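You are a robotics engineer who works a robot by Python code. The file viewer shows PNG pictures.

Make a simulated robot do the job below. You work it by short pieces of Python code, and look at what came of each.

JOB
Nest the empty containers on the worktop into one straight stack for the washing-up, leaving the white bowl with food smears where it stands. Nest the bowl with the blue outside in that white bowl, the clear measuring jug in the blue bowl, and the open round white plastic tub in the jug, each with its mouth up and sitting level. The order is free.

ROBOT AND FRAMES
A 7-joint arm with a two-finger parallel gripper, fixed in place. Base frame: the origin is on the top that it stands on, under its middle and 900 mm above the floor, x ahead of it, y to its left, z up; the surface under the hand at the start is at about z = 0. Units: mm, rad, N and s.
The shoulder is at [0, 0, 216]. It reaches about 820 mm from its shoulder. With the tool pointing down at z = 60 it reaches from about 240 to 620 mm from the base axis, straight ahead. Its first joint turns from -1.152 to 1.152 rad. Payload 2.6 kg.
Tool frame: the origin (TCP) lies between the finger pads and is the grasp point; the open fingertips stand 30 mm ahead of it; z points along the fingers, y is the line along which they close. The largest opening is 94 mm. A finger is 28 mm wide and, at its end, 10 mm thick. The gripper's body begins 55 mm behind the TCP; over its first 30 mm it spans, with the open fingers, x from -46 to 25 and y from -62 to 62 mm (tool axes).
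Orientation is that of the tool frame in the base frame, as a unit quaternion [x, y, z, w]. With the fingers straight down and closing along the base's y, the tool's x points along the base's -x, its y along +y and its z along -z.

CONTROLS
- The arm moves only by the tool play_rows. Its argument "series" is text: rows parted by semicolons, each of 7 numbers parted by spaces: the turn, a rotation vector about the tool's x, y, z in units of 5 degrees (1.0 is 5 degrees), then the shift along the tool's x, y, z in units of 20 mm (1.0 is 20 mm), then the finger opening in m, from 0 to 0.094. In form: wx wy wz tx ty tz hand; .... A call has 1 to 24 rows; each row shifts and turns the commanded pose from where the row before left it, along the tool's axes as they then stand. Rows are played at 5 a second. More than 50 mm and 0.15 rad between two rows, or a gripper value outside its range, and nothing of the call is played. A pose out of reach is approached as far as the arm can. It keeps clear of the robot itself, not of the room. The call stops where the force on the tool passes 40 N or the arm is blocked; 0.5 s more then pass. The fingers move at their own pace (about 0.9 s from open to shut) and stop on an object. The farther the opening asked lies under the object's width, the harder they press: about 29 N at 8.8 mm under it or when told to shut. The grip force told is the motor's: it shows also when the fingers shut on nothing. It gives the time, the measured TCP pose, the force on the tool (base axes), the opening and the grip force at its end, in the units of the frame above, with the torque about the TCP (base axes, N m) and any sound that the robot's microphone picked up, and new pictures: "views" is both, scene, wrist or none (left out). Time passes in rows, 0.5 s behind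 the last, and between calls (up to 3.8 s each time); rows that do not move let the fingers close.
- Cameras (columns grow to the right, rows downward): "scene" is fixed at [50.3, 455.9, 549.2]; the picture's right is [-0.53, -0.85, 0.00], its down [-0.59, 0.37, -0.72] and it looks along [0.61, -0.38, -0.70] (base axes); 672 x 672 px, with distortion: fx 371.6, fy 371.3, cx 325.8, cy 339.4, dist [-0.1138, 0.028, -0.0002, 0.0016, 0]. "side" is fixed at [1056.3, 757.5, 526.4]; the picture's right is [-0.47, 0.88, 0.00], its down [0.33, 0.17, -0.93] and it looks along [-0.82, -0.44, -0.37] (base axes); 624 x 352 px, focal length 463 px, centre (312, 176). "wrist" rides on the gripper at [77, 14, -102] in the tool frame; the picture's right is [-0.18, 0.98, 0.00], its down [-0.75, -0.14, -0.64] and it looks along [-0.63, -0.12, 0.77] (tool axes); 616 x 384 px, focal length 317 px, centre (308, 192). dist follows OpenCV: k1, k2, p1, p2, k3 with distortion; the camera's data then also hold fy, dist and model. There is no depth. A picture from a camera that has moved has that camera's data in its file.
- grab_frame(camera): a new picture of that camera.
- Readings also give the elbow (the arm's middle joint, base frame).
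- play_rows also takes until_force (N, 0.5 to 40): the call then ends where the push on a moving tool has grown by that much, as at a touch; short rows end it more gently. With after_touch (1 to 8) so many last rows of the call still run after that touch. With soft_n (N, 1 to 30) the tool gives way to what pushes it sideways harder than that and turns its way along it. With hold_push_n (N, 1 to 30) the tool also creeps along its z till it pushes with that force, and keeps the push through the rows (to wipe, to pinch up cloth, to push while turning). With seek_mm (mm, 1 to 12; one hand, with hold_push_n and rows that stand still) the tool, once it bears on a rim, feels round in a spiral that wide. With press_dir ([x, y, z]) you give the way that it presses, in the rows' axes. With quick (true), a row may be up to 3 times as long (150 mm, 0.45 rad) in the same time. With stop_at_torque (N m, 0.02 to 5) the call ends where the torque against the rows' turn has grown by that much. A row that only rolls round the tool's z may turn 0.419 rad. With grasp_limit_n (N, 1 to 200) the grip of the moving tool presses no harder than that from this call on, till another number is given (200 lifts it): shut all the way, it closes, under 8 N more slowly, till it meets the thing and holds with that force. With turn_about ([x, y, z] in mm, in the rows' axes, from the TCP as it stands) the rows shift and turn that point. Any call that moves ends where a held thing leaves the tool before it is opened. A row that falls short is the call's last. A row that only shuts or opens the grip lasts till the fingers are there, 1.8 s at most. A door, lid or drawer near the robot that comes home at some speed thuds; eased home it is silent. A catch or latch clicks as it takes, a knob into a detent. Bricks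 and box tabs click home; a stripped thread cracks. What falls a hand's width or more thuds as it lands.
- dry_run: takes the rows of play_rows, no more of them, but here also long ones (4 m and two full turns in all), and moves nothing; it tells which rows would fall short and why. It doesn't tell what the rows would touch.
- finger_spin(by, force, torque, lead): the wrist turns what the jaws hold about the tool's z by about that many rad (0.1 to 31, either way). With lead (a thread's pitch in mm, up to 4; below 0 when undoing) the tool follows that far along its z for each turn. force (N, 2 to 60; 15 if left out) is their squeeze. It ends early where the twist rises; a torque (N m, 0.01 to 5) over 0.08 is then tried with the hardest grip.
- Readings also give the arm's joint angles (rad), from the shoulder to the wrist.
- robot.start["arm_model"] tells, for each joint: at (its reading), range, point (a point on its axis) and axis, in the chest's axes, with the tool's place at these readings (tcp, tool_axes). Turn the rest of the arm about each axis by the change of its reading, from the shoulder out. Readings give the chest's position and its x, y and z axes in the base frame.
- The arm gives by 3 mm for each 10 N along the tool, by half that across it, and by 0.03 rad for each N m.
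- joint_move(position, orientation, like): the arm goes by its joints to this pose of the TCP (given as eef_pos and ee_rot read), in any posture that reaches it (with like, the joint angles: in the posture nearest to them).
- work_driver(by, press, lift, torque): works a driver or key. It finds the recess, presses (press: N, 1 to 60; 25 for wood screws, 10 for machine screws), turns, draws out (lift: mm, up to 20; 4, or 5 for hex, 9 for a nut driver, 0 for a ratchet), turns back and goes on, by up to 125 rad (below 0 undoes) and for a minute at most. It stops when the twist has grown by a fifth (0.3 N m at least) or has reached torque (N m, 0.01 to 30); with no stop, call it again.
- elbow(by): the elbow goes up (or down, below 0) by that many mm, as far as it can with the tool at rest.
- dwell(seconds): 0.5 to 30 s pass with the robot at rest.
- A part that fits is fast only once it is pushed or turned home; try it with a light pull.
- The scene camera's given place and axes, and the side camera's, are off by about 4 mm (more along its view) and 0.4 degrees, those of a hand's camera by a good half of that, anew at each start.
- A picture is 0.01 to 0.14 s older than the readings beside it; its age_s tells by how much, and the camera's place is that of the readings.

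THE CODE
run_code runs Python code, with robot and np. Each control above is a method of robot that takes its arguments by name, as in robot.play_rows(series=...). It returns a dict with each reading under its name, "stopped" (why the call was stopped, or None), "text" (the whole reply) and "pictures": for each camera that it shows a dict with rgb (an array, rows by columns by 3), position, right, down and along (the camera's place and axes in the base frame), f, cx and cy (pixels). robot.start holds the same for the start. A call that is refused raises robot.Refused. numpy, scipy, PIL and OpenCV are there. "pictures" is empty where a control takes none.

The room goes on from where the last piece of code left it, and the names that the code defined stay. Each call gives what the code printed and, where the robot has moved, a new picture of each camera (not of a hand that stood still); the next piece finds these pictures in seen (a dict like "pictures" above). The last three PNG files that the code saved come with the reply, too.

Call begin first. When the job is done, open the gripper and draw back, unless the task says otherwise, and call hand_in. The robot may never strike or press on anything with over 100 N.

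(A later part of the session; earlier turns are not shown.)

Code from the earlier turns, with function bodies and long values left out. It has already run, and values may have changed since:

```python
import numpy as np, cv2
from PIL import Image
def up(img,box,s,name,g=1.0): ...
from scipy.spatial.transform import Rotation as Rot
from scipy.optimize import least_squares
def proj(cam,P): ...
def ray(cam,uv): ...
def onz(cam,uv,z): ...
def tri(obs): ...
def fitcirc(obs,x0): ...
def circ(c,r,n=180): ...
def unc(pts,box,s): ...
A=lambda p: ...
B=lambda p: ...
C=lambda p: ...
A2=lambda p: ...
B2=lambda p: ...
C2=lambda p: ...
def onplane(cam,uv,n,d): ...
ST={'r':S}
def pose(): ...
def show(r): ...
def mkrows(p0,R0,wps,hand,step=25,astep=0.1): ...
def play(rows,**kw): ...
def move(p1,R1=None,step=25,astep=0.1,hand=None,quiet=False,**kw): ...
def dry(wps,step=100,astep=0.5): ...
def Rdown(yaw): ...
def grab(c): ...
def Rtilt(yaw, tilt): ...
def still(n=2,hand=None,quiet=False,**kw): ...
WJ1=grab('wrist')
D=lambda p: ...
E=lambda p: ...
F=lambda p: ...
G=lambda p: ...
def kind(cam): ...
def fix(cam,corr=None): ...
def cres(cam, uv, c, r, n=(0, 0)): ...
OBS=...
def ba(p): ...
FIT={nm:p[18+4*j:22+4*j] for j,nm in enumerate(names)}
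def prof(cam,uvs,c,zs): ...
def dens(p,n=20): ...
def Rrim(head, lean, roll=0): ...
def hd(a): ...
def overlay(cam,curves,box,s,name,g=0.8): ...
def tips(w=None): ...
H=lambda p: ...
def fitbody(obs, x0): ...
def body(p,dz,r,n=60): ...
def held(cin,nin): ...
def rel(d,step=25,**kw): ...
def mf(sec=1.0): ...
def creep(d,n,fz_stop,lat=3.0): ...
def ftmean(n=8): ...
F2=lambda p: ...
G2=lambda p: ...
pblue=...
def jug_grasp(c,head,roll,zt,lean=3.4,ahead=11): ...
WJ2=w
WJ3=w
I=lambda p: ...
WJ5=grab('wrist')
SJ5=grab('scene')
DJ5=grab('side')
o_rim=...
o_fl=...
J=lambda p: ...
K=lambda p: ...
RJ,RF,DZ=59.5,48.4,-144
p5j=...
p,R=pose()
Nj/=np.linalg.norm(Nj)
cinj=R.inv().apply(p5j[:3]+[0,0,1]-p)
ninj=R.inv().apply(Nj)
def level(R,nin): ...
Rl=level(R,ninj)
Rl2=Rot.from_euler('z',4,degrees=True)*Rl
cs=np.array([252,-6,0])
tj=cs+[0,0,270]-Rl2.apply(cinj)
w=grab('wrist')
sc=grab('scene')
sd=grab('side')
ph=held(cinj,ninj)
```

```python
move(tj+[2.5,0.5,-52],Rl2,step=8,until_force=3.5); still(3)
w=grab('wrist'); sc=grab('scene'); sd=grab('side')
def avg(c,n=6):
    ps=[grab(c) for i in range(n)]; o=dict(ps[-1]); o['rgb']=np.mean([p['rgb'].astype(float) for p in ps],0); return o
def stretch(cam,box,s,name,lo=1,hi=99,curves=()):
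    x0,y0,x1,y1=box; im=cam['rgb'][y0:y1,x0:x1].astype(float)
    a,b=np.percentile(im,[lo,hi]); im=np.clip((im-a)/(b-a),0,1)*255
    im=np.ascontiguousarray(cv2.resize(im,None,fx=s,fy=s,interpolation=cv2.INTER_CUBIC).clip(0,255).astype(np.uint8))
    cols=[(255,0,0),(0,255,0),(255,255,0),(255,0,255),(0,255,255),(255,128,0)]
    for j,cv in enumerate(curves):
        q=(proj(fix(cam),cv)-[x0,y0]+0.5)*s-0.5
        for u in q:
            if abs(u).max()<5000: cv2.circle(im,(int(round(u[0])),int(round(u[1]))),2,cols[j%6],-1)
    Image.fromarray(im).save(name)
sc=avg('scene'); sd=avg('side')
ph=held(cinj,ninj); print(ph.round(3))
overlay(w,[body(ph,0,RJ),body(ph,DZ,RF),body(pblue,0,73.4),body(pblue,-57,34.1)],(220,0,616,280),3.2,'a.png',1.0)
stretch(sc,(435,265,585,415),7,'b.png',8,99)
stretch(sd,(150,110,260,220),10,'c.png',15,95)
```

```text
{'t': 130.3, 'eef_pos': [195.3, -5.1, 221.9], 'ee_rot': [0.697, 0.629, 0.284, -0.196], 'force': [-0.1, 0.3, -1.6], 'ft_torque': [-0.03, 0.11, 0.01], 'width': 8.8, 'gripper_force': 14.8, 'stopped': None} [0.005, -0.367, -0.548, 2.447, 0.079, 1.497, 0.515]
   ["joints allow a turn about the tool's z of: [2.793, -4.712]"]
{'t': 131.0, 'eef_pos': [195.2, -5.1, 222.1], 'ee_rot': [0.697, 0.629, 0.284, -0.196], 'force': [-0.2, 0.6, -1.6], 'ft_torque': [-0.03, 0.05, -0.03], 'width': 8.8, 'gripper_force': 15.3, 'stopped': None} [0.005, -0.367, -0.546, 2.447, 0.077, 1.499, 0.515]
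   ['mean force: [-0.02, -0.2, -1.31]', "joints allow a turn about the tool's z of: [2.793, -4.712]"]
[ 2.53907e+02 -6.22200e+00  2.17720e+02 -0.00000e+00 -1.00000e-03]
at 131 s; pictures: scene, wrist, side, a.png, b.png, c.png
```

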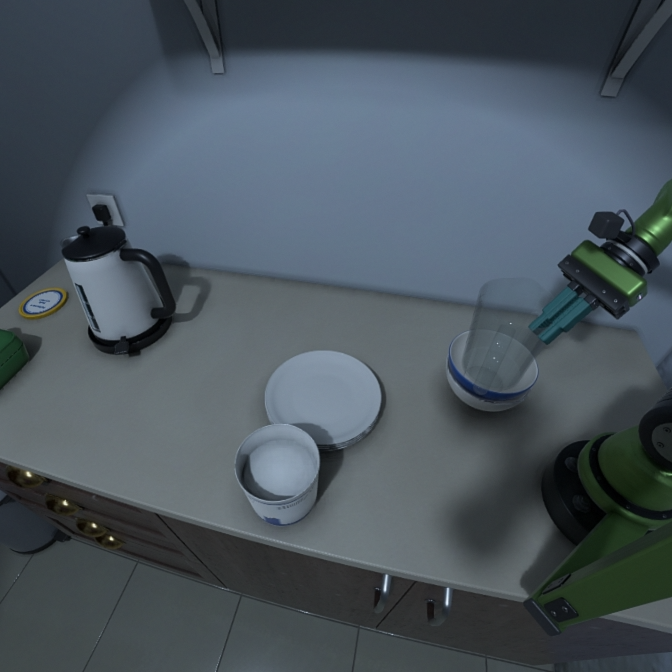

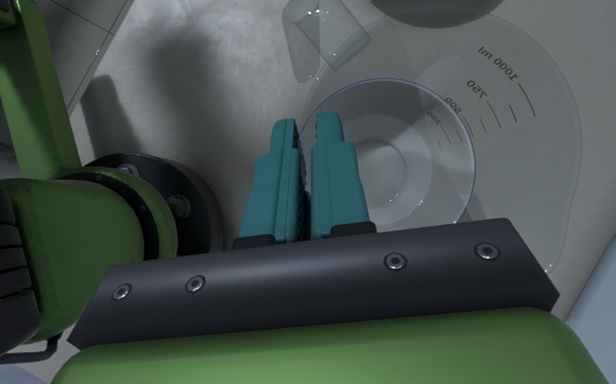

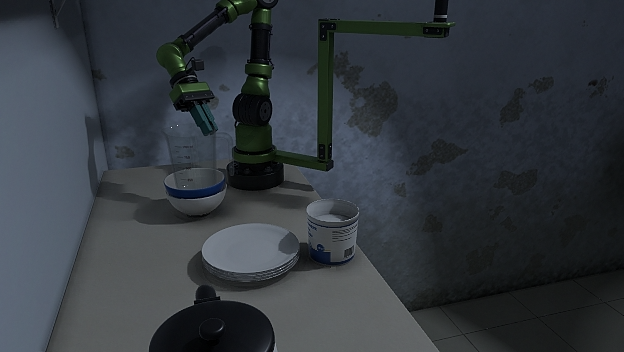

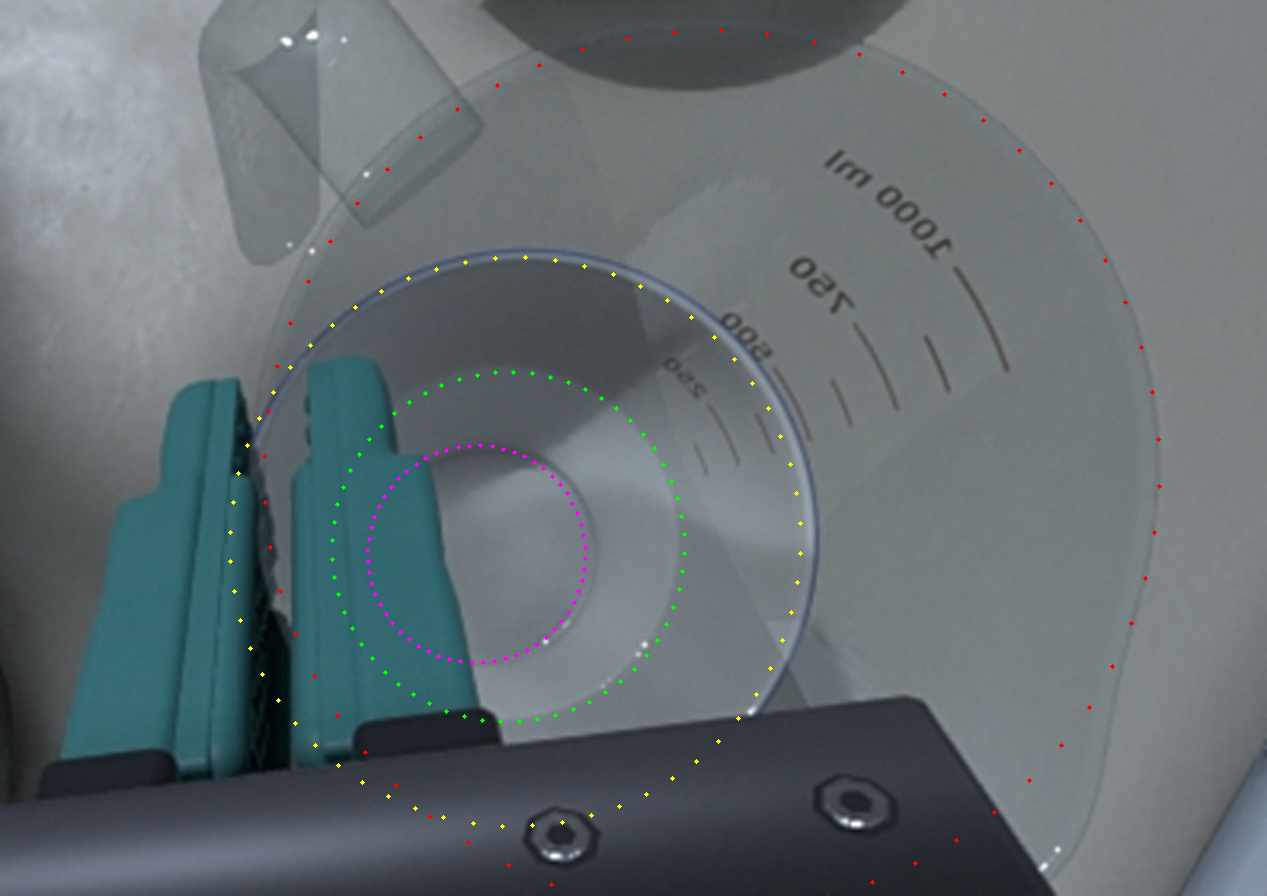

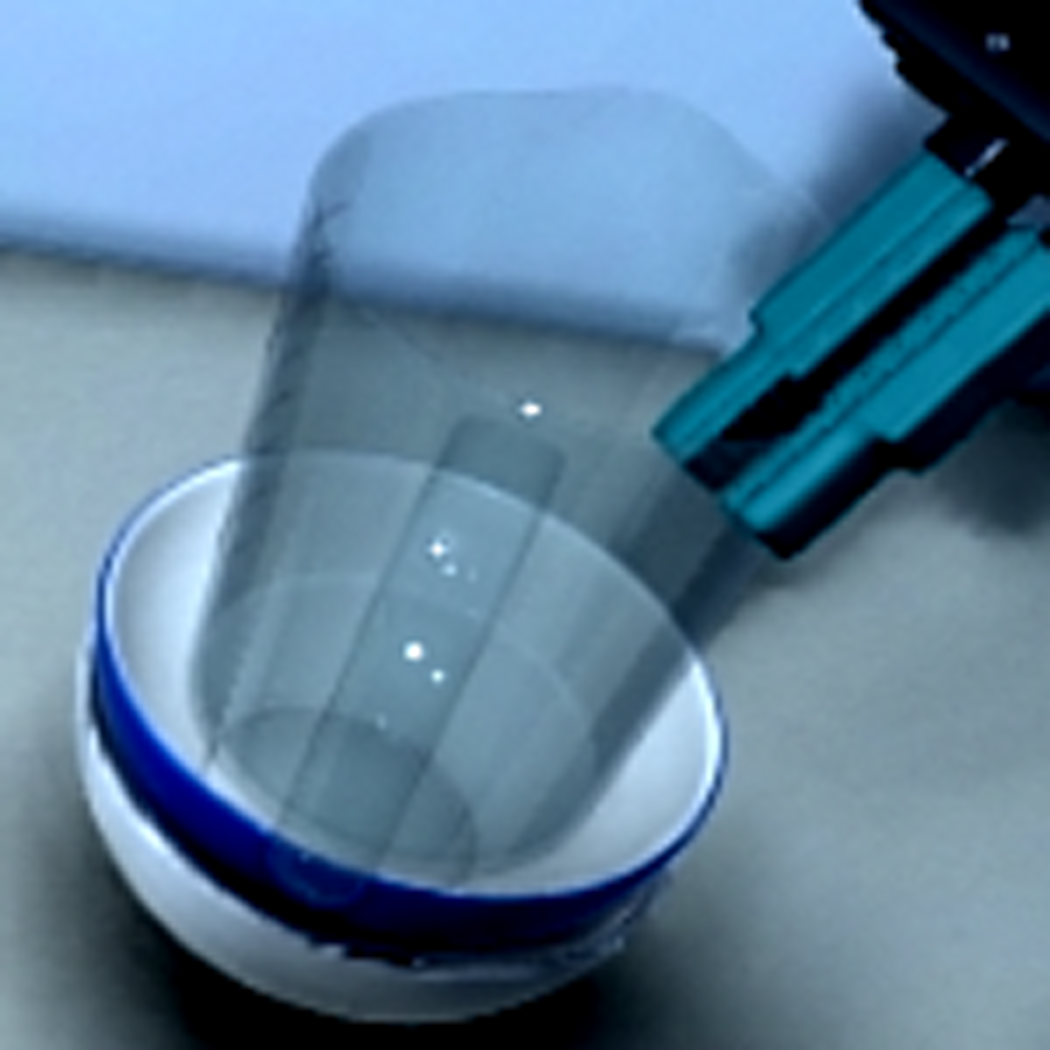

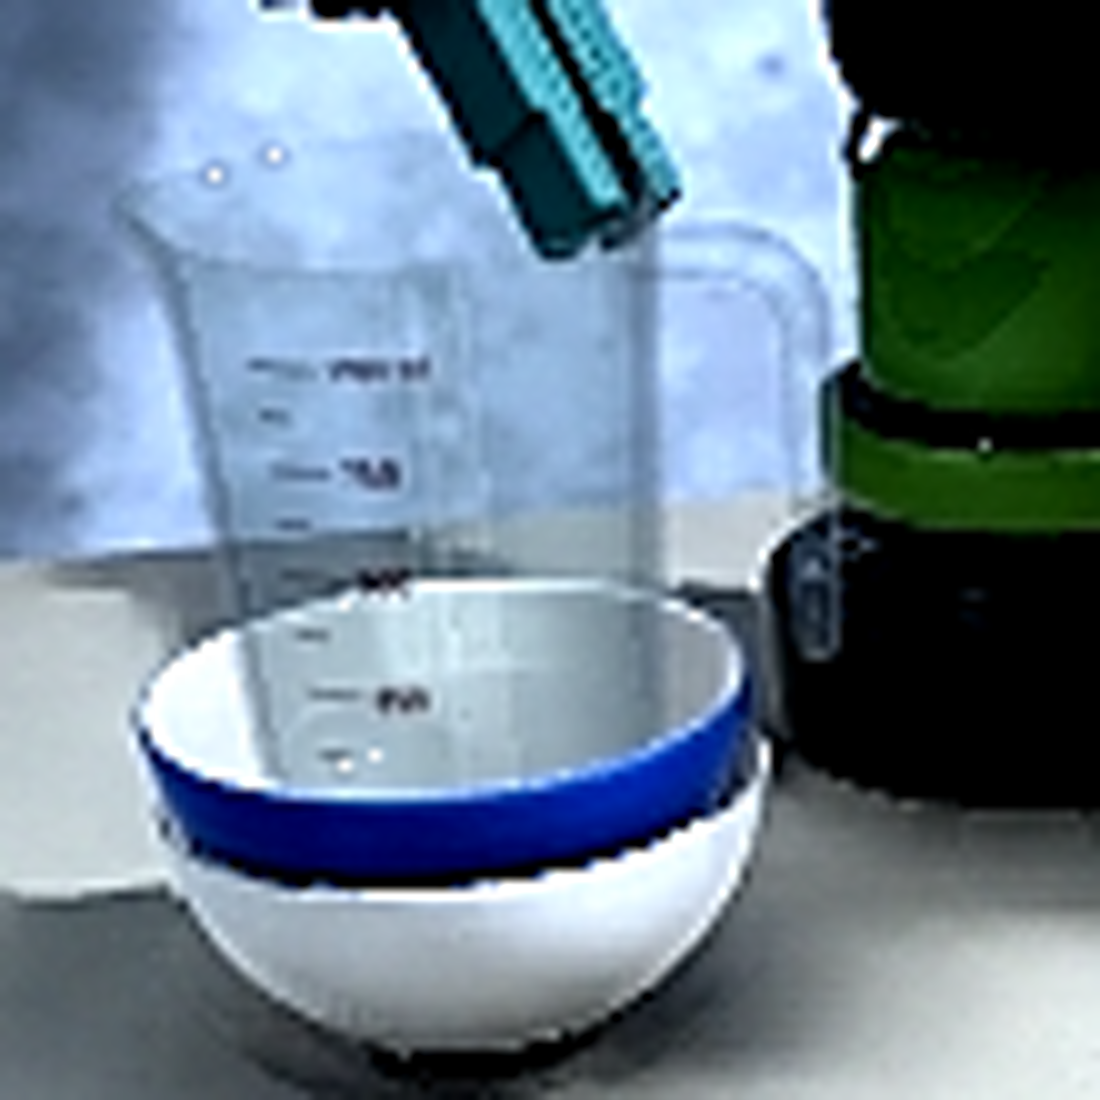

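```python
def silres(cam,uv,p,r0,slope):
    cam=fix(cam); N=np.array([p[3],p[4],1.]);N/=np.linalg.norm(N)
    out=[]
    for d in ray(cam,uv):
        t=np.linspace(100,1500,2801)[:,None]; Q=cam['position']+t*d-p[:3]
        s=Q@N; rad=np.linalg.norm(Q-s[:,None]*N,axis=1)
        e=rad-(r0+slope*s); i=e.argmin(); out.append(e[i]*cam['f']/t[i,0])
    return np.array(out)
def fitcone(sil,circs,x0,r0,slope,fit_r=True):
    def res(p):
        N=np.array([p[3],p[4],1.]);N/=np.linalg.norm(N)
        o=[silres(c,uv,p,r0+p[5],slope) for c,uv in sil]+[cres(fix(c),uv,p[:3]+dz*N,r,p[3:5]) for c,uv,dz,r in circs]+[[p[5]*(0.5 if fit_r else 50)]]
        return np.concatenate(o)
    r=least_squares(res,np.r_[x0,0],loss='soft_l1',x_scale=[1,1,1,.01,.01,1],diff_step=None)
    p=r.x; N=np.array([p[3],p[4],1.])
    print('rim centre',p[:3].round(1),'tilt deg',np.degrees(p[3:5]).round(1),'dr',p[5].round(1),'rms',np.sqrt(np.mean(r.fun**2)).round(2),'144 below',(p[:3]-144*N).round(1)); return p[:5]
L=lambda p:unc(p,(435,265),7); M=lambda p:unc(p,(150,110),10)
pj6=fitcone([(sc,L([(298,235),(277,310),(243,450),(218,550),(196,640),(690,657),(640,728),(590,800),(745,590)])),(sd,M([(185,390),(215,520),(240,640),(265,760),(660,300),(663,450),(667,600),(668,700)]))],
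 [(sc,L([(315,175),(380,112),(470,92),(530,409),(430,355),(370,310),(810,205)]),0,59.3),(sc,L([(230,603),(330,574),(430,595),(520,650),(590,730)]),DZ,RF)],ph,59.5,0.062)
```

```text
rim centre [251.3  -6.3 219.2] tilt deg [ 0.7 -0.3] dr -0.4 rms 0.35 144 below [249.6  -5.4  75.2]
at 131 s; pictures: none, as the robot has not moved
```

```python
p,R=pose()
dR=Rot.from_euler('xy',[-0.3,-0.7],degrees=True)
bot=np.array([249.6,-5.4,75.2]); pn=np.array([251.7,-5.2,62])+dR.apply(p-bot)
move(pn,dR*R,step=3,until_force=3)
print(ftmean(2))
for i in range(16):
    rel([0,0,-1.5],quiet=True); f,t=ftmean(2); print(ST['r']['eef_pos'],f,t)
    if f[2]>-0.6 or np.hypot(*f[:2])>1.2: break
w=grab('wrist'); sc=avg('scene'); sd=avg('side')
up(w['rgb'],(220,0,616,280),3.2,'a.png',1.0)
stretch(sc,(435,265,585,415),7,'b.png',8,99)
stretch(sd,(150,110,260,220),10,'c.png',15,95)
```

```text
{'t': 132.5, 'eef_pos': [195.2, -2.9, 208.3], 'ee_rot': [0.695, 0.63, 0.289, -0.189], 'force': [0.2, -0.2, -2.3], 'ft_torque': [-0.01, 0.07, -0.01], 'width': 8.8, 'gripper_force': 14.9, 'stopped': None} [0.005, -0.339, -0.562, 2.484, 0.124, 1.433, 0.476]
   ["joints allow a turn about the tool's z of: [2.793, -4.712]"]
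(array([-0.29, -0.1 , -1.64]), array([-0.05 ,  0.06 ,  0.015]))
[195.7, -1.4, 206.5] [-0.08  0.04 -1.4 ] [-0.02  0.12  0.  ]
[197.0, -3.0, 203.5] [-0.08  0.2  -1.44] [-0.015  0.095  0.015]
[195.7, -2.3, 204.3] [ 0.16  0.02 -1.7 ] [-0.025  0.085  0.005]
[197.8, -2.9, 202.6] [-0.05 -0.26 -1.44] [-0.025  0.085  0.025]
[197.1, -3.9, 200.9] [-0.12  0.19 -1.39] [-0.03  0.08  0.02]
[198.7, -2.5, 199.7] [ 0.16  0.08 -1.68] [-0.03   0.075 -0.03 ]
[196.9, -2.3, 198.0] [-0.1   0.16 -1.64] [-0.015  0.075 -0.025]
[196.9, -3.5, 196.6] [-0.66 -0.44 -0.01] [-0.03   0.065  0.005]
at 145 s; pictures: scene, wrist, side, a.png, b.png, c.png
```

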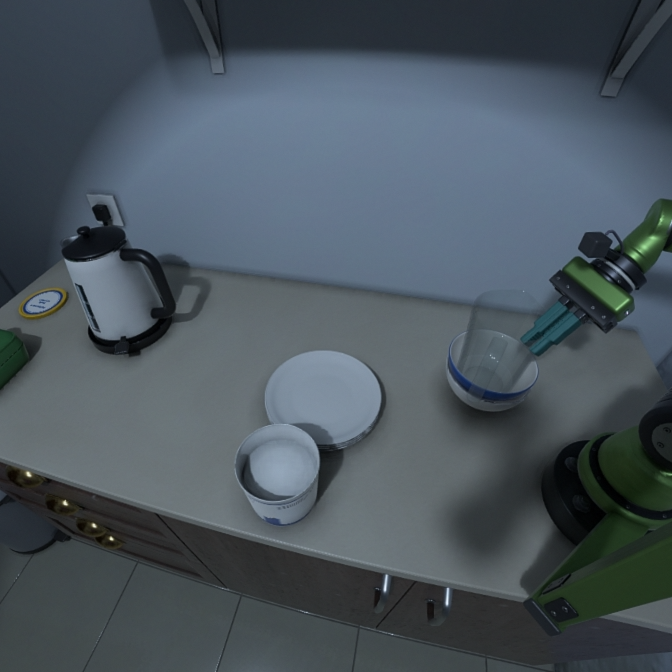

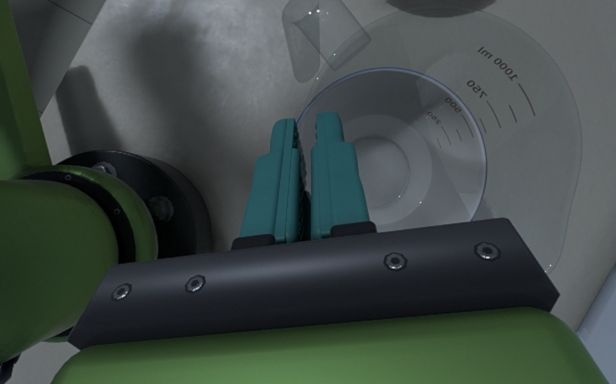

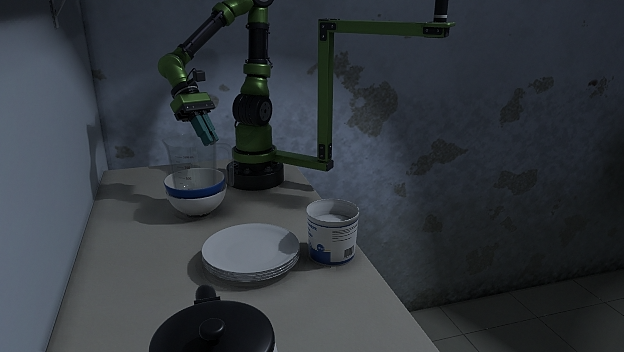

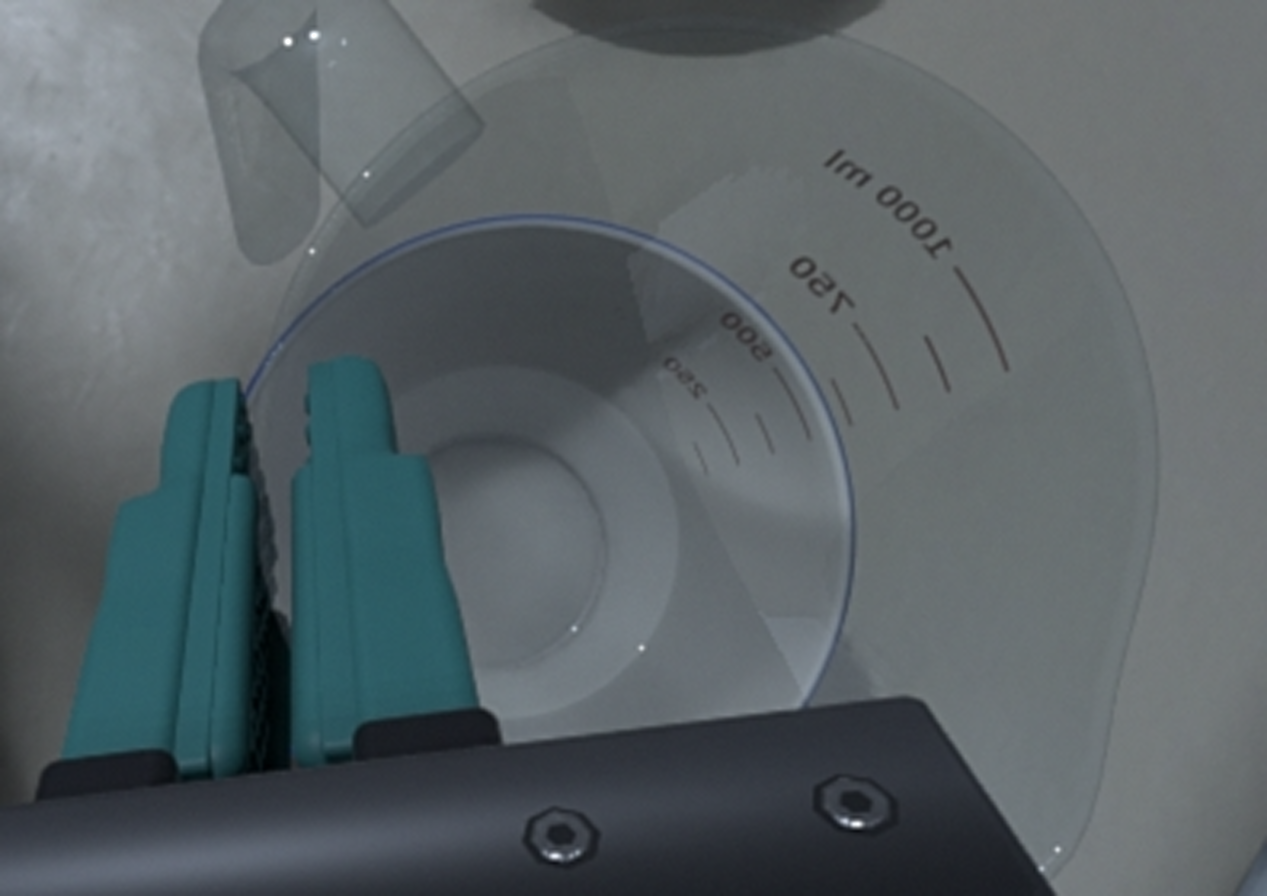

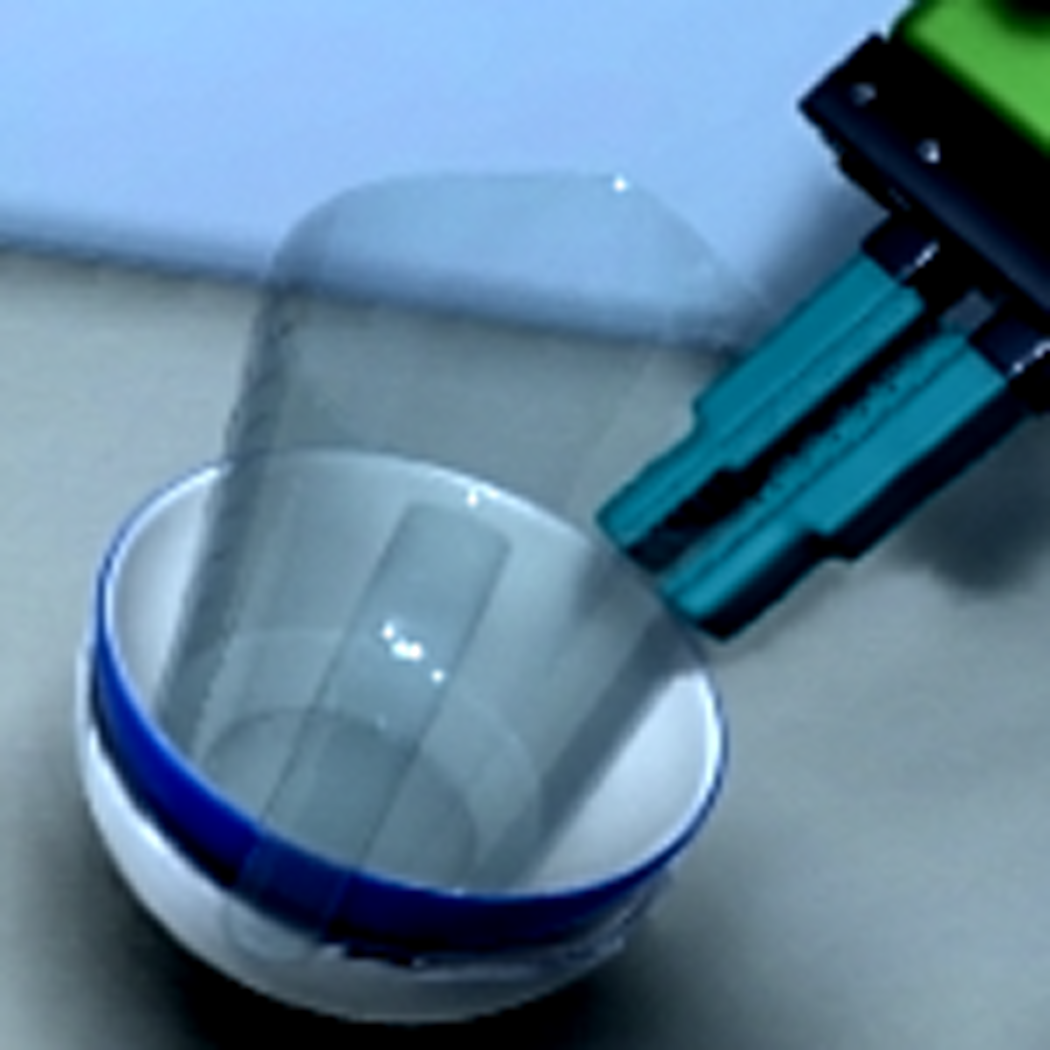

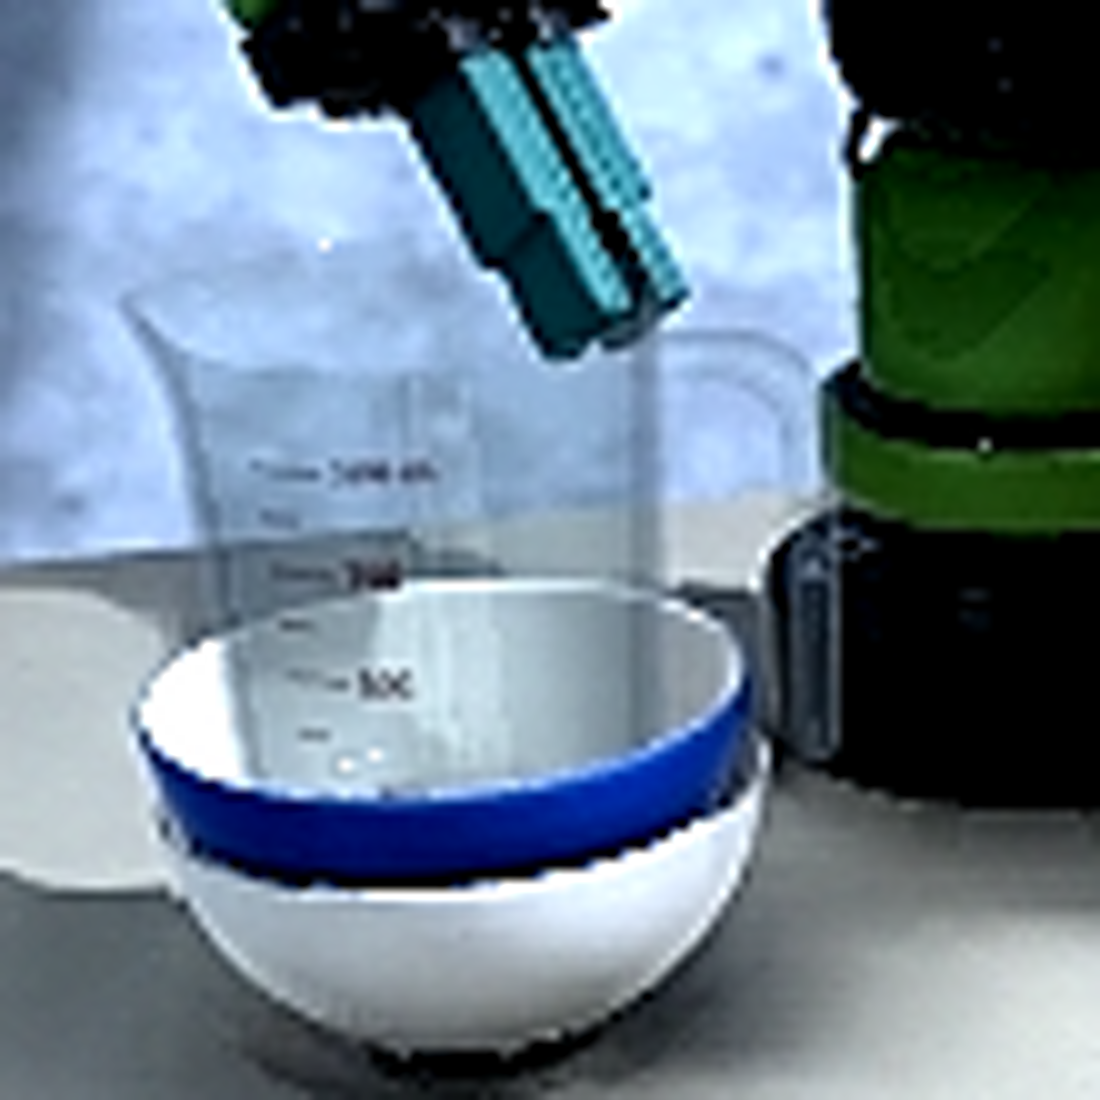

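```python
rel([-1.3,-1.5,0],quiet=True); f,t=ftmean(3); print(ST['r']['eef_pos'],f,t)
for i in range(6):
    if f[2]>0.3: break
    rel([0,0,-0.8],quiet=True); f,t=ftmean(3); print(ST['r']['eef_pos'],f,t)
w=grab('wrist')
up(w['rgb'],(290,60,500,240),6,'a.png',1.0)
```

```text
[196.3, -3.5, 196.5] [ 0.19 -0.16 -1.58] [-0.023  0.077 -0.003]
[195.8, -3.9, 196.6] [ 0.14  0.02 -1.4 ] [0.003 0.067 0.003]
[195.8, -3.9, 196.4] [ 0.02 -0.32 -1.06] [-0.037  0.047 -0.013]
[195.7, -4.8, 195.7] [-0.66 -0.17  2.38] [0.    0.07  0.013]
at 153 s; pictures: scene, wrist, side, a.png
```

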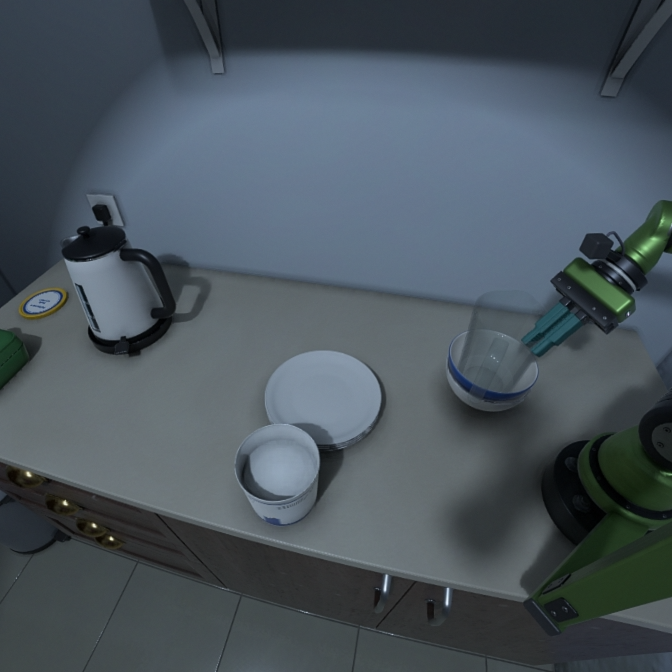

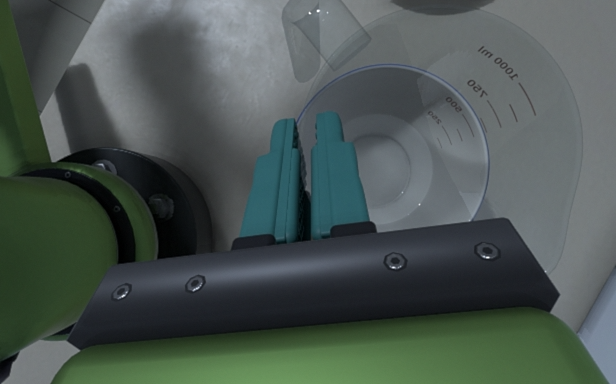

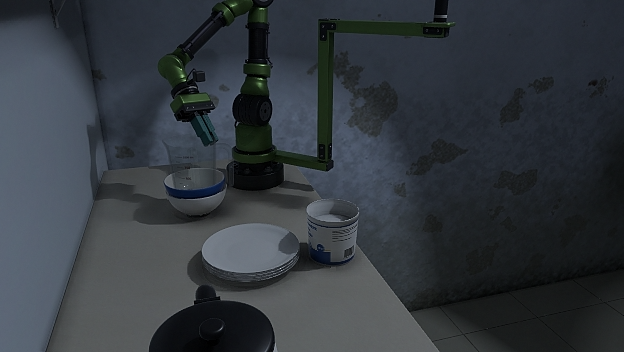

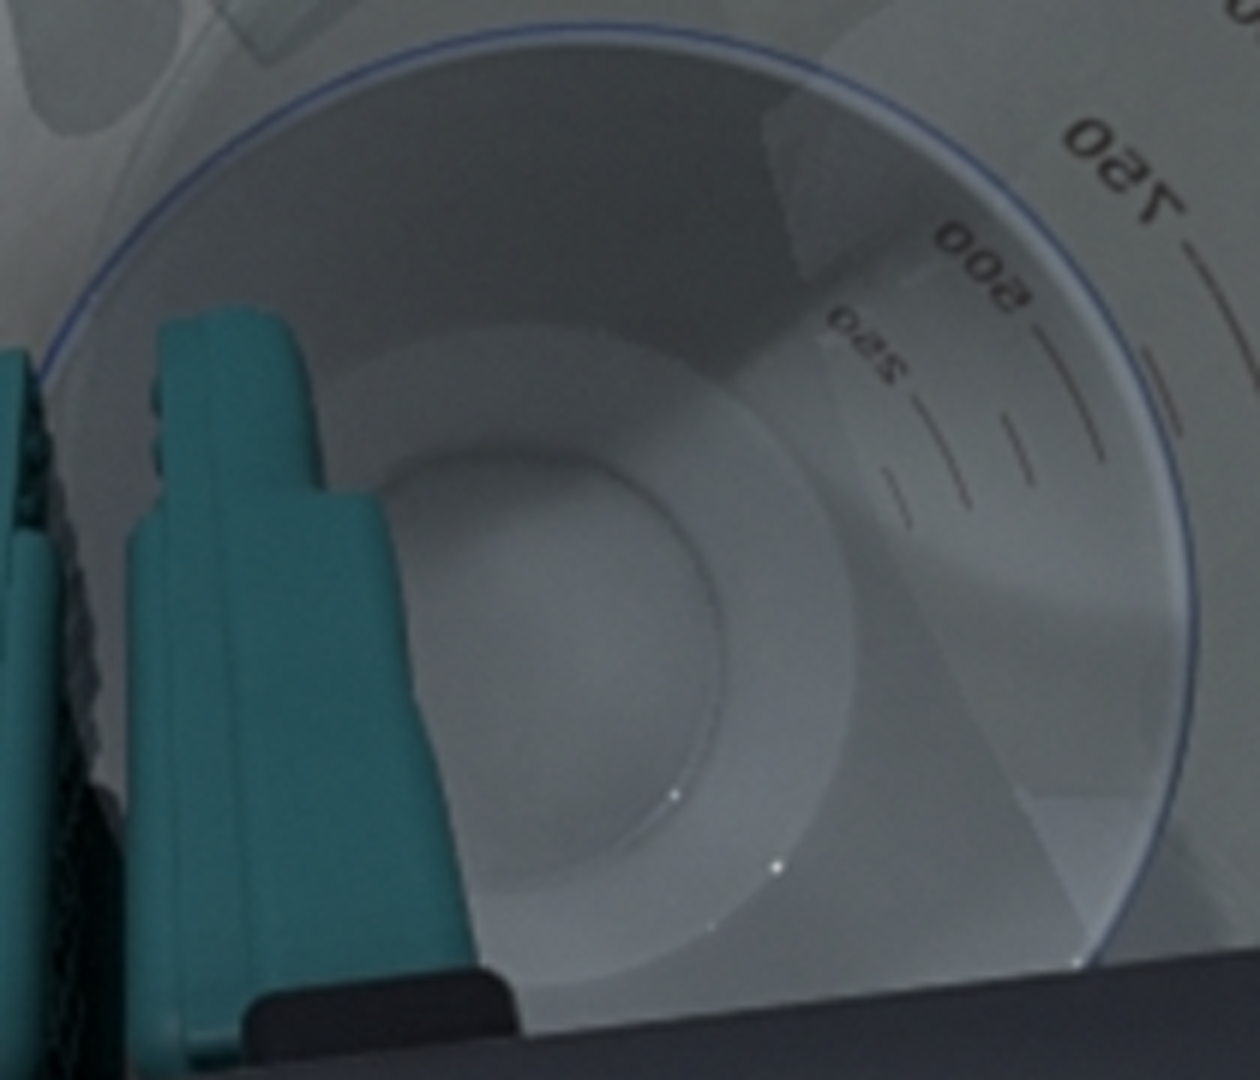

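```python
still(2,hand=0.006,quiet=True); still(2,hand=0.010,quiet=True); still(2,hand=0.014); still(2,hand=0.020,quiet=True); still(2,hand=0.028); print(ftmean(2))
WR=grab('wrist')
p,R=pose()
r=move(p-35*R.as_matrix()[:,2]+[0,0,25],R,step=6,until_force=3.5)
still(2)
WS=grab('wrist'); sc=avg('scene'); sd=avg('side')
up(WS['rgb'],(220,0,616,280),3.2,'a.png',1.0)
stretch(sc,(435,265,585,415),7,'b.png',8,99)
stretch(sd,(150,110,260,220),10,'c.png',15,95)
```

```text
{'t': 156.0, 'eef_pos': [195.6, -4.8, 195.6], 'ee_rot': [0.696, 0.63, 0.288, -0.19], 'force': [0.8, -0.4, -0.6], 'ft_torque': [0.01, -0.01, -0.03], 'width': 14.4, 'gripper_force': 0.1, 'stopped': None} [0.007, -0.3, -0.583, 2.505, 0.15, 1.398, 0.435]
   ['mean force: [0.08, 0.0, 0.43]', "joints allow a turn about the tool's z of: [2.793, -4.712]"]
{'t': 157.6, 'eef_pos': [195.6, -4.8, 195.6], 'ee_rot': [0.696, 0.63, 0.288, -0.19], 'force': [0.1, -0.2, -0.3], 'ft_torque': [-0.02, -0.02, -0.02], 'width': 28.4, 'gripper_force': 0.1, 'stopped': None} [0.007, -0.3, -0.583, 2.505, 0.15, 1.398, 0.435]
   ['mean force: [0.38, -0.21, 0.23]', "joints allow a turn about the tool's z of: [2.793, -4.712]"]
(array([0.26, 0.04, 0.05]), array([ 0.01 , -0.01 ,  0.025]))
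{'t': 161.3, 'eef_pos': [189.9, -26.0, 246.6], 'ee_rot': [0.696, 0.63, 0.287, -0.189], 'force': [0.5, 0.0, -0.3], 'ft_torque': [-0.02, -0.02, 0.0], 'width': 28.4, 'gripper_force': 0.1, 'stopped': None} [0.028, -0.389, -0.592, 2.37, -0.024, 1.627, 0.466]
   ["joints allow a turn about the tool's z of: [2.793, -4.712]"]
{'t': 161.8, 'eef_pos': [189.9, -25.8, 246.5], 'ee_rot': [0.696, 0.63, 0.288, -0.19], 'force': [0.8, 0.3, -0.5], 'ft_torque': [-0.01, -0.02, 0.0], 'width': 28.4, 'gripper_force': 0.1, 'stopped': None} [0.028, -0.389, -0.592, 2.372, -0.024, 1.625, 0.466]
   ['mean force: [-0.02, 0.29, 0.04]', "joints allow a turn about the tool's z of: [2.793, -4.712]"]
at 162 s; pictures: scene, wrist, side, a.png, b.png, c.png
```

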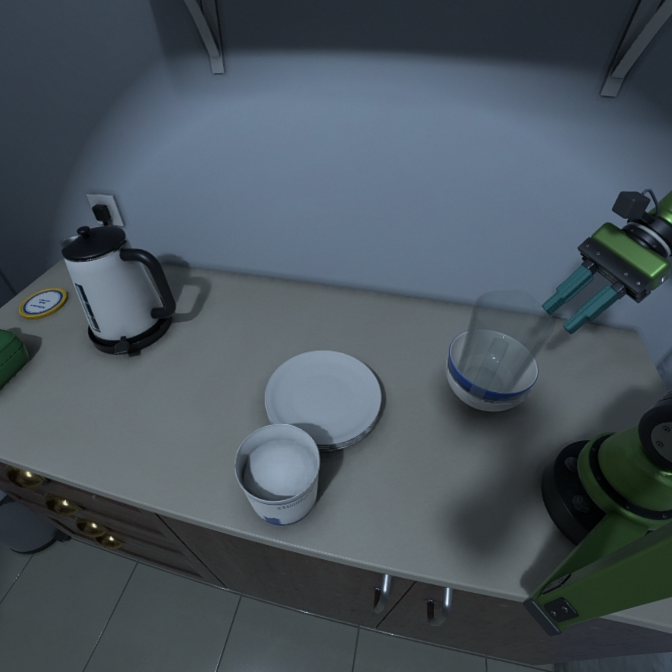

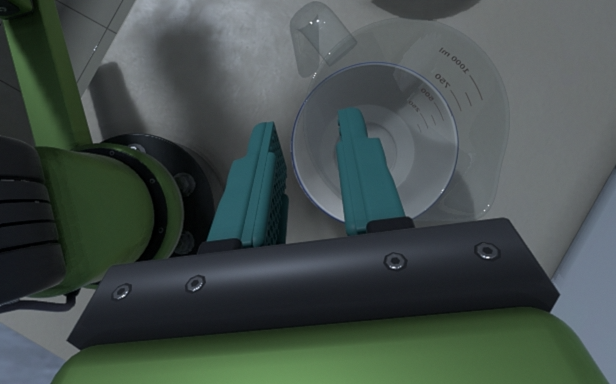

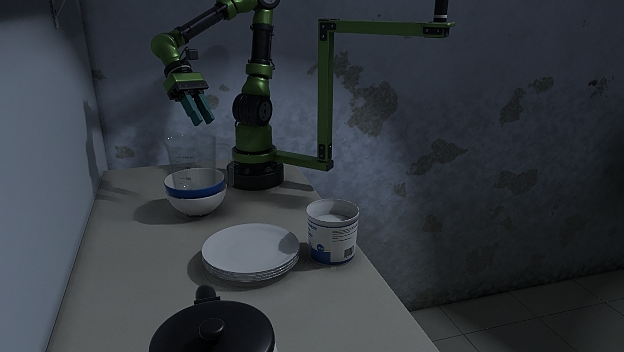

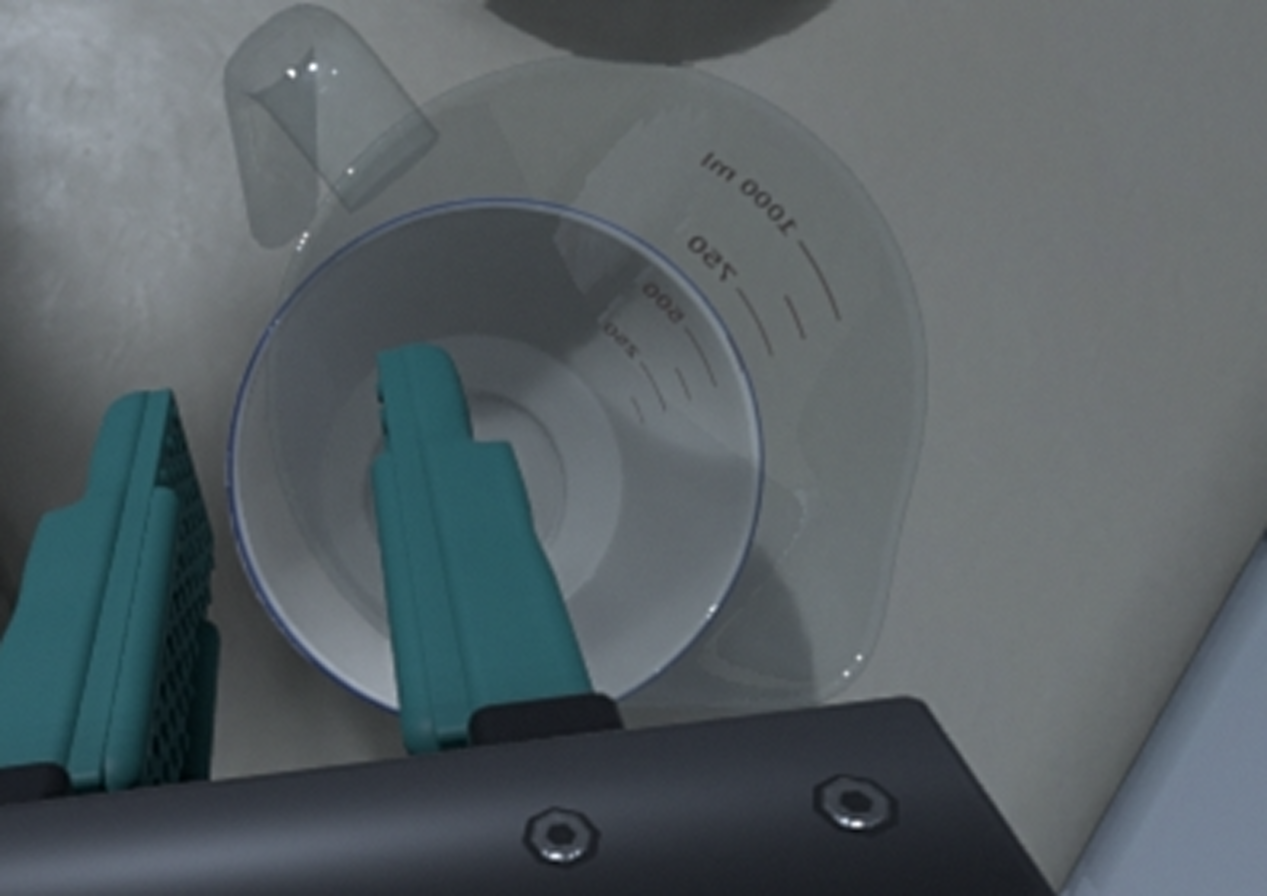

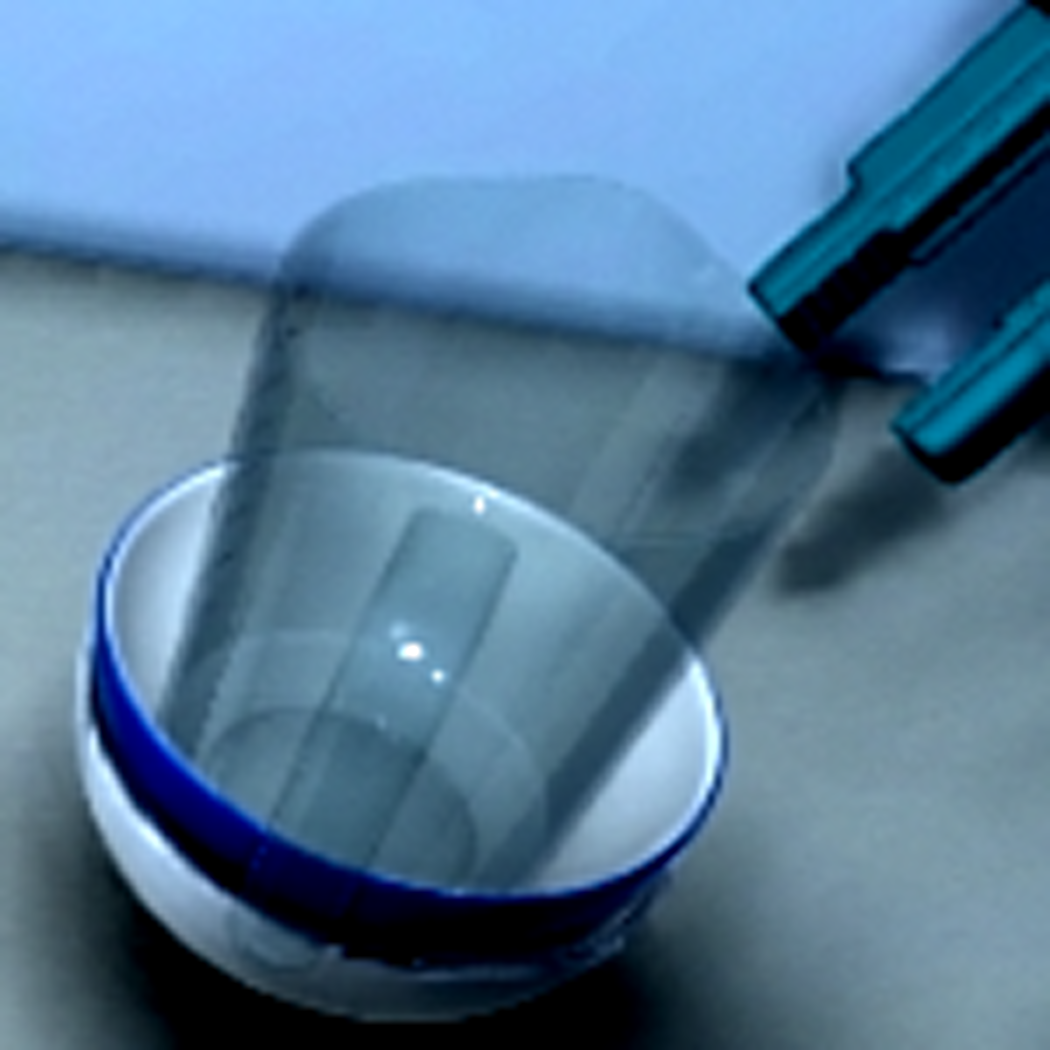

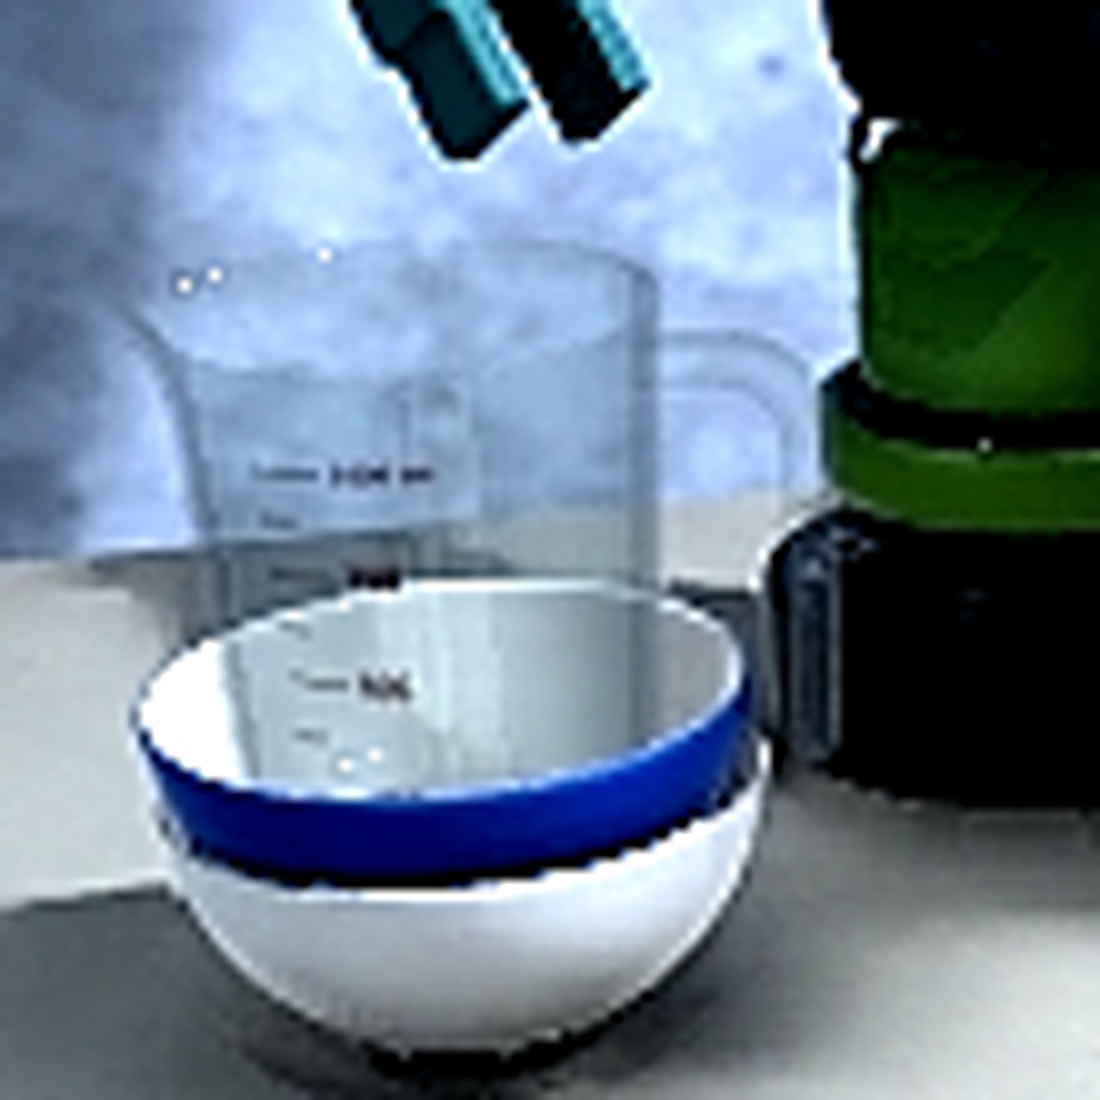

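```python
pjug=fitcone([(sc,L([(263,320),(232,445),(218,500),(190,600),(162,700),(690,662),(620,755),(530,880),(770,550)])),(sd,M([(187,460),(205,560),(222,660),(245,770),(660,320),(663,450),(666,600),(666,700)]))],
 [(sc,L([(285,262),(345,200),(430,177),(480,503),(640,541),(740,530),(835,440),(350,425)]),0,59.3),(sc,L([(220,650),(300,630),(400,660),(490,725),(545,810)]),DZ,RF),(sd,M([(325,255),(550,240),(640,265),(560,358),(300,374)]),0,59.3),
 (WS,I([(272,400),(302,240),(350,170),(450,92),(560,60),(760,92),(870,200),(920,350),(300,540),(370,640)]),0,59.3),(WS,I([(460,335),(560,362),(612,430),(620,500),(590,580)]),DZ,RF)],np.array([251,-6,193,0,0]),59.5,0.062)
# finger outline in the tool frame, from the hand camera (front face x=+14..15)
def toolray(cam,uv,p,R):
    c=fix(cam); return R.inv().apply(c['position']-p), R.inv().apply(ray(c,uv))
p,R=pose()
pts=I([(378,353),(445,350),(473,441),(511,443),(530,530),(560,590),(592,692),(170,391),(108,405),(85,500),(43,517),(25,600),(0,645),(622,728),(612,700)])
o,ds=toolray(WS,pts,p,R)
for d in ds: print((o+d*(14-o[0])/d[0]).round(1))
```

```text
rim centre [251.9  -7.3 192.3] tilt deg [-0.6 -0.6] dr -0.3 rms 0.72 144 below [253.4  -5.9  48.3]
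[14.  16.  25.4]
[14.  24.8 22.9]
[14.  25.3 -1.1]
[14.  29.3 -2.8]
[ 14.   28.4 -19.8]
[ 14.   29.4 -29.8]
[ 14.   29.3 -43.4]
[ 14.  -13.4  24.7]
[ 14.  -22.3  23.7]
[ 14.  -21.7  -0.5]
[ 14.  -26.6  -2.8]
[ 14.  -25.5 -19. ]
[ 14.  -26.8 -26.1]
[ 14.   30.6 -47.8]
[ 14.   30.6 -44.6]
at 162 s; pictures: none, as the robot has not moved
```

```python
ct=np.array([275.7,388,0])
p,R=pose()
wps=[(p+[10,0,50],R),([260,60,310],Rdown(-40)),([290,300,260],Rdown(32)),(ct+[0,0,175],Rdown(32)),(ct+[0,0,120],Rdown(32)),(ct+[0,0,340],Rdown(32)),([252,-7,340],Rdown(32)),([252,-7,170],Rdown(32))]
dry(wps,step=150,astep=0.7)
move(*wps[0],quiet=True); move(*wps[1],hand=0.06); move(*wps[2],quiet=True); move(*wps[3],step=15); still(3)
w=grab('wrist'); sc=grab('scene'); sd=grab('side')
pt=np.r_[FIT['tub'][:3],0,0]
overlay(w,[body(pt,0,54),body(pt,-33,50),tips()],(150,0,480,260),4,'a.png')
overlay(sc,[body(pt,0,54),tips()],(210,390,350,540),7,'b.png')
overlay(sd,[body(pt,0,54),tips()],(285,155,385,275),8,'c.png',0.6)
```

```text
14 every row is in reach
{'t': 165.7, 'eef_pos': [260.6, 60.5, 307.6], 'ee_rot': [0.342, 0.94, 0.001, -0.002], 'force': [-0.4, 0.4, 0.3], 'ft_torque': [0.01, 0.02, -0.01], 'width': 60.2, 'gripper_force': 0.1, 'stopped': None} [-0.291, -0.232, -0.052, 1.939, -0.539, 1.728, 0.41]
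   ["joints allow a turn about the tool's z of: [2.618, -3.491]"]
{'t': 171.0, 'eef_pos': [276.4, 386.9, 174.0], 'ee_rot': [-0.273, 0.962, 0.0, 0.002], 'force': [0.4, 0.0, 0.4], 'ft_torque': [-0.03, 0.03, -0.02], 'width': 60.2, 'gripper_force': 0.2, 'stopped': None} [-0.756, 0.536, 0.281, 1.447, -0.552, 1.391, 0.112]
   ["joints allow a turn about the tool's z of: [2.967, -3.316]"]
{'t': 171.7, 'eef_pos': [276.7, 386.9, 174.0], 'ee_rot': [-0.273, 0.962, 0.0, 0.002], 'force': [0.1, -0.4, -0.2], 'ft_torque': [-0.02, -0.01, -0.02], 'width': 60.2, 'gripper_force': 0.1, 'stopped': None} [-0.754, 0.536, 0.281, 1.449, -0.55, 1.389, 0.112]
   ['mean force: [-0.17, -0.04, -0.2]', "joints allow a turn about the tool's z of: [2.967, -3.316]"]
at 172 s; pictures: scene, wrist, side, a.png, b.png, c.png
```

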